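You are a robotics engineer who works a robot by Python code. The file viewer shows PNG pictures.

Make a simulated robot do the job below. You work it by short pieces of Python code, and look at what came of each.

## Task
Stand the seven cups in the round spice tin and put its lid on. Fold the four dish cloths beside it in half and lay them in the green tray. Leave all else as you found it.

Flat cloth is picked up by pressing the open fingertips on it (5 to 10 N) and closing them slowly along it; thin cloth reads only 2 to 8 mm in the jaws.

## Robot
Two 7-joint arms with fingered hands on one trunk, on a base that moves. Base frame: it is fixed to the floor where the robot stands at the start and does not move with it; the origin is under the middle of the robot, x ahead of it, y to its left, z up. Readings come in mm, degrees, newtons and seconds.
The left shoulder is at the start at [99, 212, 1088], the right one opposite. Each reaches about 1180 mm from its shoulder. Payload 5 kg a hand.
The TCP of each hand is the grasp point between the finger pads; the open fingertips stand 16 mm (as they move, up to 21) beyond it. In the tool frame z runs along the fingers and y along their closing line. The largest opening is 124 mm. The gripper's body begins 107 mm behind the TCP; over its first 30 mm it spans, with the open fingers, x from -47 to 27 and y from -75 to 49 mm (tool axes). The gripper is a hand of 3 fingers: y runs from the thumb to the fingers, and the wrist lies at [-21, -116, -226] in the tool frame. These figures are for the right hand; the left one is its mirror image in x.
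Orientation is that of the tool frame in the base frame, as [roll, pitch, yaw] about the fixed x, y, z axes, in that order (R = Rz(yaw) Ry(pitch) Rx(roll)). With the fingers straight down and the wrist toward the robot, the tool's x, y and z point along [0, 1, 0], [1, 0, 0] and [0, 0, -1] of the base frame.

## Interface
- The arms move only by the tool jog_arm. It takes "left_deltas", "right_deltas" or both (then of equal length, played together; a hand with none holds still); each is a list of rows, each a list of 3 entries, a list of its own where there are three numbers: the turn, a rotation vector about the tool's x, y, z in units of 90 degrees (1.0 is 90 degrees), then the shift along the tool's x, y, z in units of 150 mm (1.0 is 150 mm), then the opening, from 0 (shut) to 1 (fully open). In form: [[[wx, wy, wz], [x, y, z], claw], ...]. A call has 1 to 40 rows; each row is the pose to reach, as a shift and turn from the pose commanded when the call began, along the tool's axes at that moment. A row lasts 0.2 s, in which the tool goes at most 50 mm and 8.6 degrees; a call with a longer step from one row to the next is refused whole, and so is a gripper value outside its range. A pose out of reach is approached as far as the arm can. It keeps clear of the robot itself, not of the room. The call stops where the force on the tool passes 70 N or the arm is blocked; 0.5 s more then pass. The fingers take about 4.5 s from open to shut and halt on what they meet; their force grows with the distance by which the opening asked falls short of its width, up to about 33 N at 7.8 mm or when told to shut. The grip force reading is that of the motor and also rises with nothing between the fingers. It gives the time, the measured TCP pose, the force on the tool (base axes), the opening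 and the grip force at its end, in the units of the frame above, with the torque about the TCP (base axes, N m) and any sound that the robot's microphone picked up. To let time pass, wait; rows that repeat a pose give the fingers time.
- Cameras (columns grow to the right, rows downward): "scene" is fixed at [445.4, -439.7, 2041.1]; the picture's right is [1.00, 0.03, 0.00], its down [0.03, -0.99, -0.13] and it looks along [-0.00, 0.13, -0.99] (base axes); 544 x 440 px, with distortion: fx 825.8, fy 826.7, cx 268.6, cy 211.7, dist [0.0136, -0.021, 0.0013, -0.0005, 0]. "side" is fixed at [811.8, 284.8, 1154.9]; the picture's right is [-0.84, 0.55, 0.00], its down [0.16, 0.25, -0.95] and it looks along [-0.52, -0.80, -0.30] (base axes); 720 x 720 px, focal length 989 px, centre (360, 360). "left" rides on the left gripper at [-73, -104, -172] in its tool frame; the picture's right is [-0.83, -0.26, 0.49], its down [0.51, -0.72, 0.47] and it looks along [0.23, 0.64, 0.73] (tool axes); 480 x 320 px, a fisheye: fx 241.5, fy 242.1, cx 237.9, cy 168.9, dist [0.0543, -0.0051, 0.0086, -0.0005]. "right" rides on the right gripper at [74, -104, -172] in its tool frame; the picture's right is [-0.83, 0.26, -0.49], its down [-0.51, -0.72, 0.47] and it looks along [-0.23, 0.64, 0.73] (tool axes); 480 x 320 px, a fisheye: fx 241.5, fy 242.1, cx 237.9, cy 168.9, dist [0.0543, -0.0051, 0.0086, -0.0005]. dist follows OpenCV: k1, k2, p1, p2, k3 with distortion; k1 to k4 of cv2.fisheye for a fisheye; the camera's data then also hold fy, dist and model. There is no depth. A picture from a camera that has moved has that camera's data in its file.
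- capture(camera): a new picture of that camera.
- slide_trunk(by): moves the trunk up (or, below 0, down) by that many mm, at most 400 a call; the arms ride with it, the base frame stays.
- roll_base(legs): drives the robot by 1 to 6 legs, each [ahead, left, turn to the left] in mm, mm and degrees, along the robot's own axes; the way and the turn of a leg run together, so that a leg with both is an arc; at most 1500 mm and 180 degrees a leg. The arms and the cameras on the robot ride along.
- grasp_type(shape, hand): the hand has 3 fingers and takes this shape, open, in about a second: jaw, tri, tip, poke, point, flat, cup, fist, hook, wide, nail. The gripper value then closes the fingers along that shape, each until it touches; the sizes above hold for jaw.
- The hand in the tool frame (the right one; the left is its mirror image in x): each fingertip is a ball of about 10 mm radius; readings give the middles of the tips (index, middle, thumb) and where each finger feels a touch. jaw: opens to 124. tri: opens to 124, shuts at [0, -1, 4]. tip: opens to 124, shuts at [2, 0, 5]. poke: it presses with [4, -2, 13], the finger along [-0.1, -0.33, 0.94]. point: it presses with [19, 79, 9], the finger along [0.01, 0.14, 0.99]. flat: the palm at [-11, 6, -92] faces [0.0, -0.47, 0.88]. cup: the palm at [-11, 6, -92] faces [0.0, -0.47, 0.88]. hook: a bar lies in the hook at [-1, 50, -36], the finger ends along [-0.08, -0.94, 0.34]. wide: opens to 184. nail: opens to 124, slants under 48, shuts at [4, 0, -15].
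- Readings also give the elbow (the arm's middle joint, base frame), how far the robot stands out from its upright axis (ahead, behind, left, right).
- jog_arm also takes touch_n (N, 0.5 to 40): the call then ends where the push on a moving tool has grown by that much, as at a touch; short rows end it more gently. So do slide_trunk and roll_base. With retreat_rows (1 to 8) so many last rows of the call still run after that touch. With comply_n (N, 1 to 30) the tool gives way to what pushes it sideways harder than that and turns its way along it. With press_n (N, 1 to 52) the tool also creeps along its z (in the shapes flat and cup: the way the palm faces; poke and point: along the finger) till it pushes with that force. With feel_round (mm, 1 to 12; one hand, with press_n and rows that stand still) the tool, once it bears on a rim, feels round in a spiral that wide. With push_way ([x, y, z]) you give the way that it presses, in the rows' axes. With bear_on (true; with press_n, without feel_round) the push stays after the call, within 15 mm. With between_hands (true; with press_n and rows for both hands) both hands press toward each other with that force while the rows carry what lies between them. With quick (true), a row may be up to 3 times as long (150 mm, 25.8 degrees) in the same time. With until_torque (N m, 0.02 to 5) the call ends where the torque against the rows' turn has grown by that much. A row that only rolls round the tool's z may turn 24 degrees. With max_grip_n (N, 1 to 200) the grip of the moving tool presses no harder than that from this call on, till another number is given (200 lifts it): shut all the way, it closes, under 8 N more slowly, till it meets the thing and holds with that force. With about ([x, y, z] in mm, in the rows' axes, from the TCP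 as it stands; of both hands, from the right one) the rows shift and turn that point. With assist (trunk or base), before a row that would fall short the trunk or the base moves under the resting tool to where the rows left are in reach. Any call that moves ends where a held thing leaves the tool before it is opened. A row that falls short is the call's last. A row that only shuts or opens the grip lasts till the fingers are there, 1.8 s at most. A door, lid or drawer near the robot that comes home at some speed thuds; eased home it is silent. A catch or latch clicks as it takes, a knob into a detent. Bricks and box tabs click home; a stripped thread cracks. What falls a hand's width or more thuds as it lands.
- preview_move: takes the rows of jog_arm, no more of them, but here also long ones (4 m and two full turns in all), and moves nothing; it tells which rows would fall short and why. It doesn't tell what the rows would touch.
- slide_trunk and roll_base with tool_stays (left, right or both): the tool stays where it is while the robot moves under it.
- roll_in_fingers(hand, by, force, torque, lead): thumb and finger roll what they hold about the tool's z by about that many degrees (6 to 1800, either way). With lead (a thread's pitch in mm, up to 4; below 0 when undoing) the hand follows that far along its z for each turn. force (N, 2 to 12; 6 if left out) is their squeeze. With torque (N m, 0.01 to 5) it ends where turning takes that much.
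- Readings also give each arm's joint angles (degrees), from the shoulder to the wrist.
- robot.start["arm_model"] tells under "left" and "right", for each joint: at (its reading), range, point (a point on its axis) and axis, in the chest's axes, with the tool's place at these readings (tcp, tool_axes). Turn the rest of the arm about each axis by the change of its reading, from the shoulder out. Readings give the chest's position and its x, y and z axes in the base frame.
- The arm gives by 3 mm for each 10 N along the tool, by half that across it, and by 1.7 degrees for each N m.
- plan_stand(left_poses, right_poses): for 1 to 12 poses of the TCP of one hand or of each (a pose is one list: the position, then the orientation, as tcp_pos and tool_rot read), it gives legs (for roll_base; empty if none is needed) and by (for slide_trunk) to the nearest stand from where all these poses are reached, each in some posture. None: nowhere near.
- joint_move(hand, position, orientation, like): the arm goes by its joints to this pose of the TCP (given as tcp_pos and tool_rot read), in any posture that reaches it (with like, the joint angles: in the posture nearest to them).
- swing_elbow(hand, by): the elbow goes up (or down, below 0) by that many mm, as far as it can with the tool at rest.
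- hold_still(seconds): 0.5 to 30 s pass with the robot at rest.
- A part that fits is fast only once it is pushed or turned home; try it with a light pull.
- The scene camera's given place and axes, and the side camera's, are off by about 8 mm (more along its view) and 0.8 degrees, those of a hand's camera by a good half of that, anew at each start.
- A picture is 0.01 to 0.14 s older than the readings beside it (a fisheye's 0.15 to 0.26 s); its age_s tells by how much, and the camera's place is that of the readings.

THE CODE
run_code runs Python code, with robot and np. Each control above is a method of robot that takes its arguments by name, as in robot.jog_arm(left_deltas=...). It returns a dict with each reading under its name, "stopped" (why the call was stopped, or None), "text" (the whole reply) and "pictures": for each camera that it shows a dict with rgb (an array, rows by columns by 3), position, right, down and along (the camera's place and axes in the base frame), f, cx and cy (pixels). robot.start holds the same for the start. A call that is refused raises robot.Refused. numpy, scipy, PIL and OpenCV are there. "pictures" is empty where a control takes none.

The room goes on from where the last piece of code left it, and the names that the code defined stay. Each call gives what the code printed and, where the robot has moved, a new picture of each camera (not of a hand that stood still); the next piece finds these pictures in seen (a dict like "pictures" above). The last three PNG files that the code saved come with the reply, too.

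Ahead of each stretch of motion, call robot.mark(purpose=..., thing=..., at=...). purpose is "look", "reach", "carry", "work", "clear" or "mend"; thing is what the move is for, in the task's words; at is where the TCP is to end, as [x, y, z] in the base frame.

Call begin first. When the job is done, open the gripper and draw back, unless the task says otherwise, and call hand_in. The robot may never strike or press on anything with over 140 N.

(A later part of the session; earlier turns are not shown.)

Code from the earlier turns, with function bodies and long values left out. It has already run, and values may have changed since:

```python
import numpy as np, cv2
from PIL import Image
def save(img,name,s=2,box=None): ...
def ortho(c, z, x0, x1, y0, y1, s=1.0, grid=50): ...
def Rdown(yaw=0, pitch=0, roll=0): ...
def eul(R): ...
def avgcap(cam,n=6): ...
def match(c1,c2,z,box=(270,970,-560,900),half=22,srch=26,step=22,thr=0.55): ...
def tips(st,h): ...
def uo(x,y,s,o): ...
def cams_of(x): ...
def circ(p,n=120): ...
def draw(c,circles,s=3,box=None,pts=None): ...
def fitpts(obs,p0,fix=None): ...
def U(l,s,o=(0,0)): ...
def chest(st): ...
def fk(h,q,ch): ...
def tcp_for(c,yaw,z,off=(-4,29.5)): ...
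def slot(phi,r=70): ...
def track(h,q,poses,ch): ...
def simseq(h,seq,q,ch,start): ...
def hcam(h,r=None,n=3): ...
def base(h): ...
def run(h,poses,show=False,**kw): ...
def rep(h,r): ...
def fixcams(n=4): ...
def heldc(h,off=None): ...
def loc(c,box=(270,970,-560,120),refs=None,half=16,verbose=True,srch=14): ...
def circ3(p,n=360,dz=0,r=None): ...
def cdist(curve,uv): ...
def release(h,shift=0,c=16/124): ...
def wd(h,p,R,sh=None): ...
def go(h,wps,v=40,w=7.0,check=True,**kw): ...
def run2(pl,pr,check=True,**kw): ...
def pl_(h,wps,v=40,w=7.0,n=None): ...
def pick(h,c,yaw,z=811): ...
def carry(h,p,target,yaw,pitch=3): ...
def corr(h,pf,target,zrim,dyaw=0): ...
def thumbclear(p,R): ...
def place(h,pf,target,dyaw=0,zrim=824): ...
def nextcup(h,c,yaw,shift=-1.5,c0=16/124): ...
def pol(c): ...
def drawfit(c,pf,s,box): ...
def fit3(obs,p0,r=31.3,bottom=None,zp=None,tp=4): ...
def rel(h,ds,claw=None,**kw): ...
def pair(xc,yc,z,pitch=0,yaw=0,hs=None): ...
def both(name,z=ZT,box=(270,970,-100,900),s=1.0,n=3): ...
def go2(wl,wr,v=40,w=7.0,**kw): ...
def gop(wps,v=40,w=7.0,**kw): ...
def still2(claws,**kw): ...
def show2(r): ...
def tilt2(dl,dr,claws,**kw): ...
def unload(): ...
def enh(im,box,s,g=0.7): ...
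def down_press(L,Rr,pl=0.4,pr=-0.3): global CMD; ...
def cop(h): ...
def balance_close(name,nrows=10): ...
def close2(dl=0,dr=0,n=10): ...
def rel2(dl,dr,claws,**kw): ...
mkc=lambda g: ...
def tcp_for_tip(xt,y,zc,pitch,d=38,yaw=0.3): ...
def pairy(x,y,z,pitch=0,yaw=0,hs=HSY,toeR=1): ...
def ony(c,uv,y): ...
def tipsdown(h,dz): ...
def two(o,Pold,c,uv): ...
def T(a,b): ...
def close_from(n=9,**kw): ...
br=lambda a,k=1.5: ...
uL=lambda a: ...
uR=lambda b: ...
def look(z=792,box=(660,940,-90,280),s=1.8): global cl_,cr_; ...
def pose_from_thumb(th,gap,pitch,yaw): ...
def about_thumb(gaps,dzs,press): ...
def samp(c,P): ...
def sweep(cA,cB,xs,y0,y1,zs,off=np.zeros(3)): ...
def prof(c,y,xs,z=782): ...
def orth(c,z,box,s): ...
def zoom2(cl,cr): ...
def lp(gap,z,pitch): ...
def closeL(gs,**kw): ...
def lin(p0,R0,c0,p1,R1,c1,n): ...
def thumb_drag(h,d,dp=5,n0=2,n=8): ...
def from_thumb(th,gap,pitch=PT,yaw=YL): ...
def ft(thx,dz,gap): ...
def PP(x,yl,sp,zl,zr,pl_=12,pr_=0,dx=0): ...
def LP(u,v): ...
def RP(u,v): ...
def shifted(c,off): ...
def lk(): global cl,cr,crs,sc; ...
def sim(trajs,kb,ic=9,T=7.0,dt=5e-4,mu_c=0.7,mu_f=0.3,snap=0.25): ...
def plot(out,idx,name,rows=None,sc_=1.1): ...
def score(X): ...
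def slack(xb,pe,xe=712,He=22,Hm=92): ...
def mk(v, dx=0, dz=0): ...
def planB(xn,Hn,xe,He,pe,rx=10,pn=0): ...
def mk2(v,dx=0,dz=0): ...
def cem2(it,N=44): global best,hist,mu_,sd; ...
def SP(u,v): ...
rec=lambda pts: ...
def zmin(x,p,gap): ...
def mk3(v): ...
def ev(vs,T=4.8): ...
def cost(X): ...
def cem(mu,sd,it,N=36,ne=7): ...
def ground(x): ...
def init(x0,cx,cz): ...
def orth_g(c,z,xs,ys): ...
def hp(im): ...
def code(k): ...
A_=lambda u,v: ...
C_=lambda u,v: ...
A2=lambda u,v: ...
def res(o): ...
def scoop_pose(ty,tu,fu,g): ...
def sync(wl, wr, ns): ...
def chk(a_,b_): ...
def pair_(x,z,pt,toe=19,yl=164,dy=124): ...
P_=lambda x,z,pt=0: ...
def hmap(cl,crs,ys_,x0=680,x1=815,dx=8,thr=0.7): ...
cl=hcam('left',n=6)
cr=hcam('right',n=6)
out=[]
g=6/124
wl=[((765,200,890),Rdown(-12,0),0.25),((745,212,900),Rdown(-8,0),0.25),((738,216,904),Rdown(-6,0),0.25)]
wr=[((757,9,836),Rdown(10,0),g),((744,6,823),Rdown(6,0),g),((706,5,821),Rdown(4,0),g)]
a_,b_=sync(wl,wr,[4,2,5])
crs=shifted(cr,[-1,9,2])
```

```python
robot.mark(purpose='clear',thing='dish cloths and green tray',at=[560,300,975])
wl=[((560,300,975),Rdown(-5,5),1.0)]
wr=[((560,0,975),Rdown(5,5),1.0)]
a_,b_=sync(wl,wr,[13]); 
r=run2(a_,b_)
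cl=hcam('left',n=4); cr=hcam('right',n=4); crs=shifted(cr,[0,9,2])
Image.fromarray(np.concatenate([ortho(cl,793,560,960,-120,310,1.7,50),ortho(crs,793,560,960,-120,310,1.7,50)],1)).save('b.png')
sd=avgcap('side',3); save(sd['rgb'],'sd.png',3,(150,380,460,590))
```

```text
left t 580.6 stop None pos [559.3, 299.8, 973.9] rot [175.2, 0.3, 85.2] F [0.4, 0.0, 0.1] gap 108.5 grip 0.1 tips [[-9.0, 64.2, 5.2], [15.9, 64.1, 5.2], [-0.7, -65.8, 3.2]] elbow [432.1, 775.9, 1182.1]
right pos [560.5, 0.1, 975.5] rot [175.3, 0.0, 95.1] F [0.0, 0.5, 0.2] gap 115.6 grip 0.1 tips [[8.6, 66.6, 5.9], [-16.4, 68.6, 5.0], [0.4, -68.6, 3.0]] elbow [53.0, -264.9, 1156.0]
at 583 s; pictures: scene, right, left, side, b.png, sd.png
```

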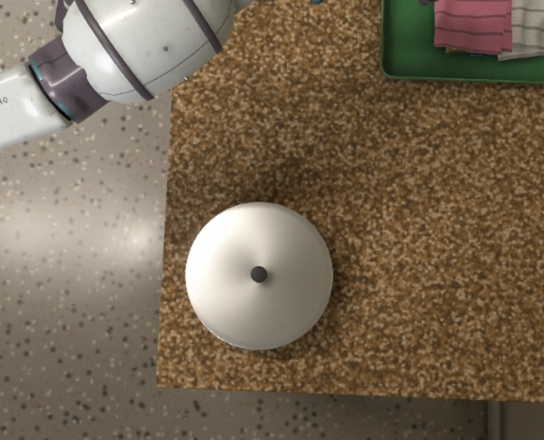

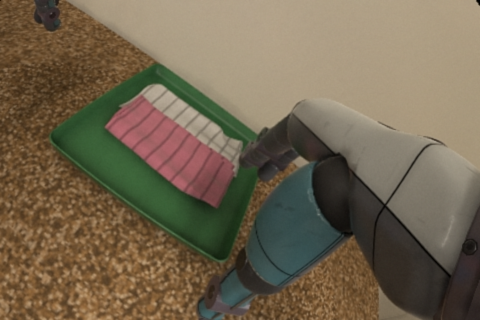

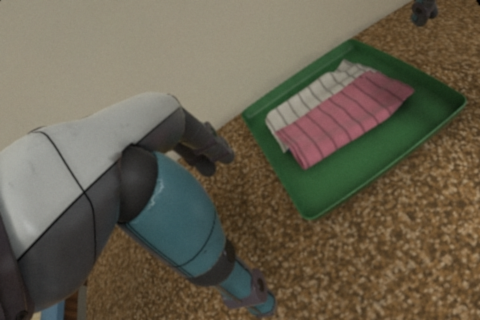

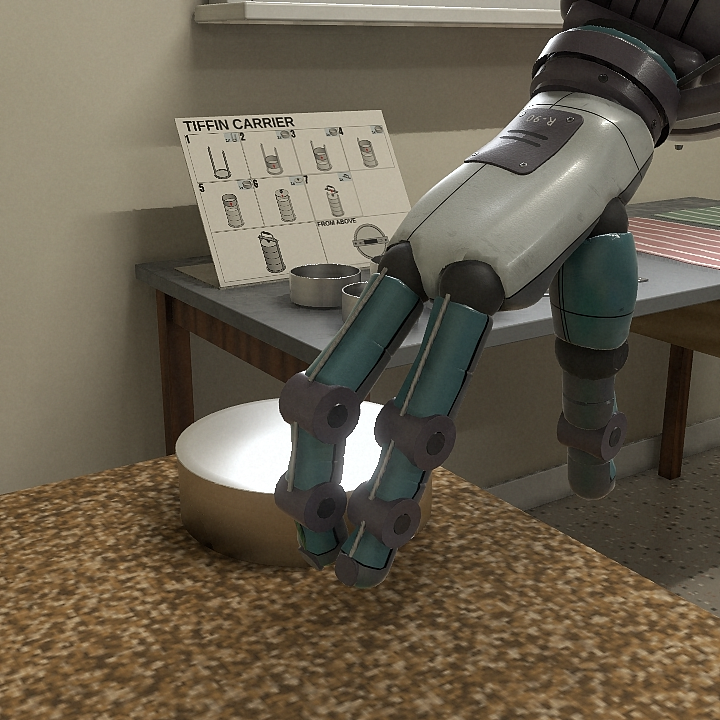

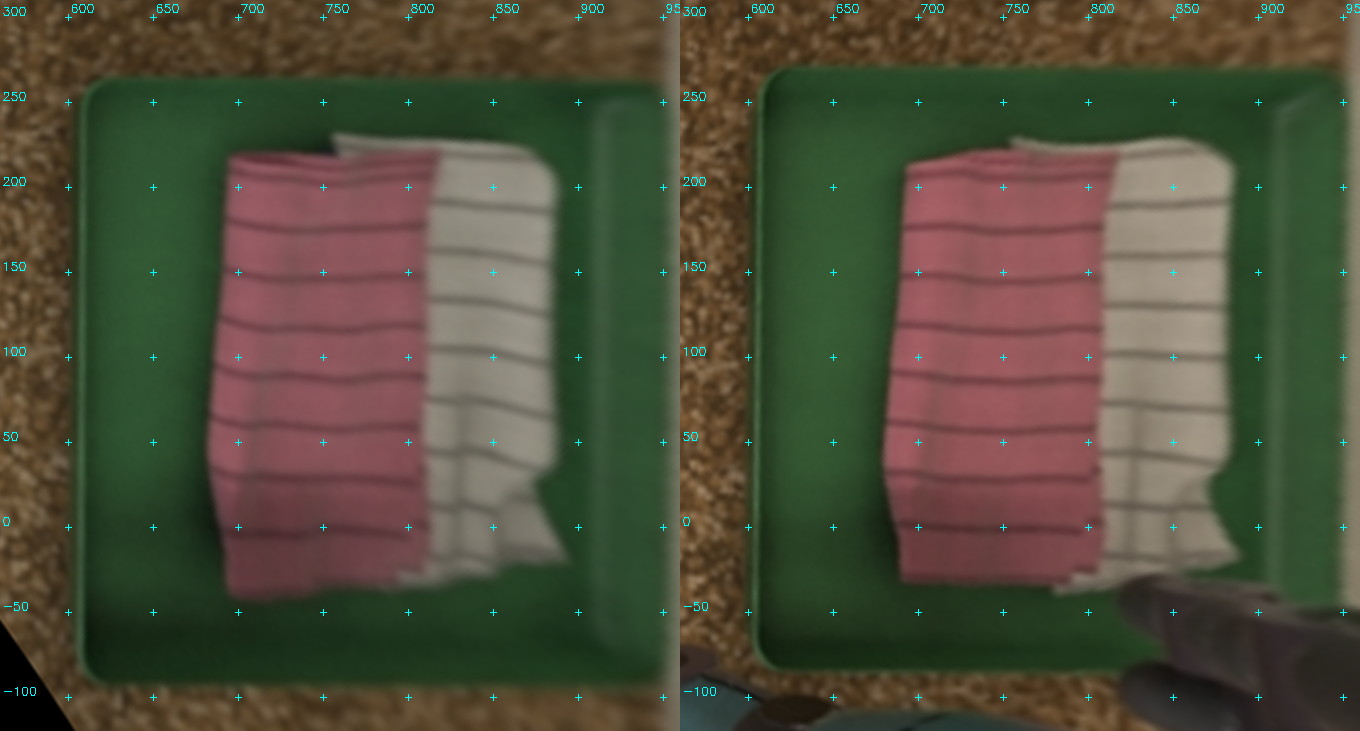

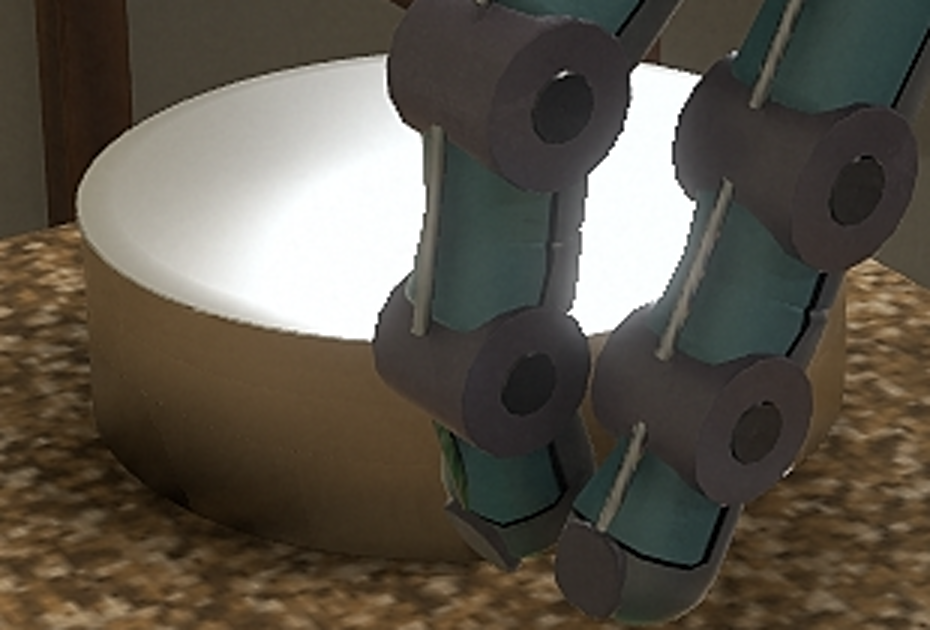

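Request:
hand_in()

```text
Handed in.
```

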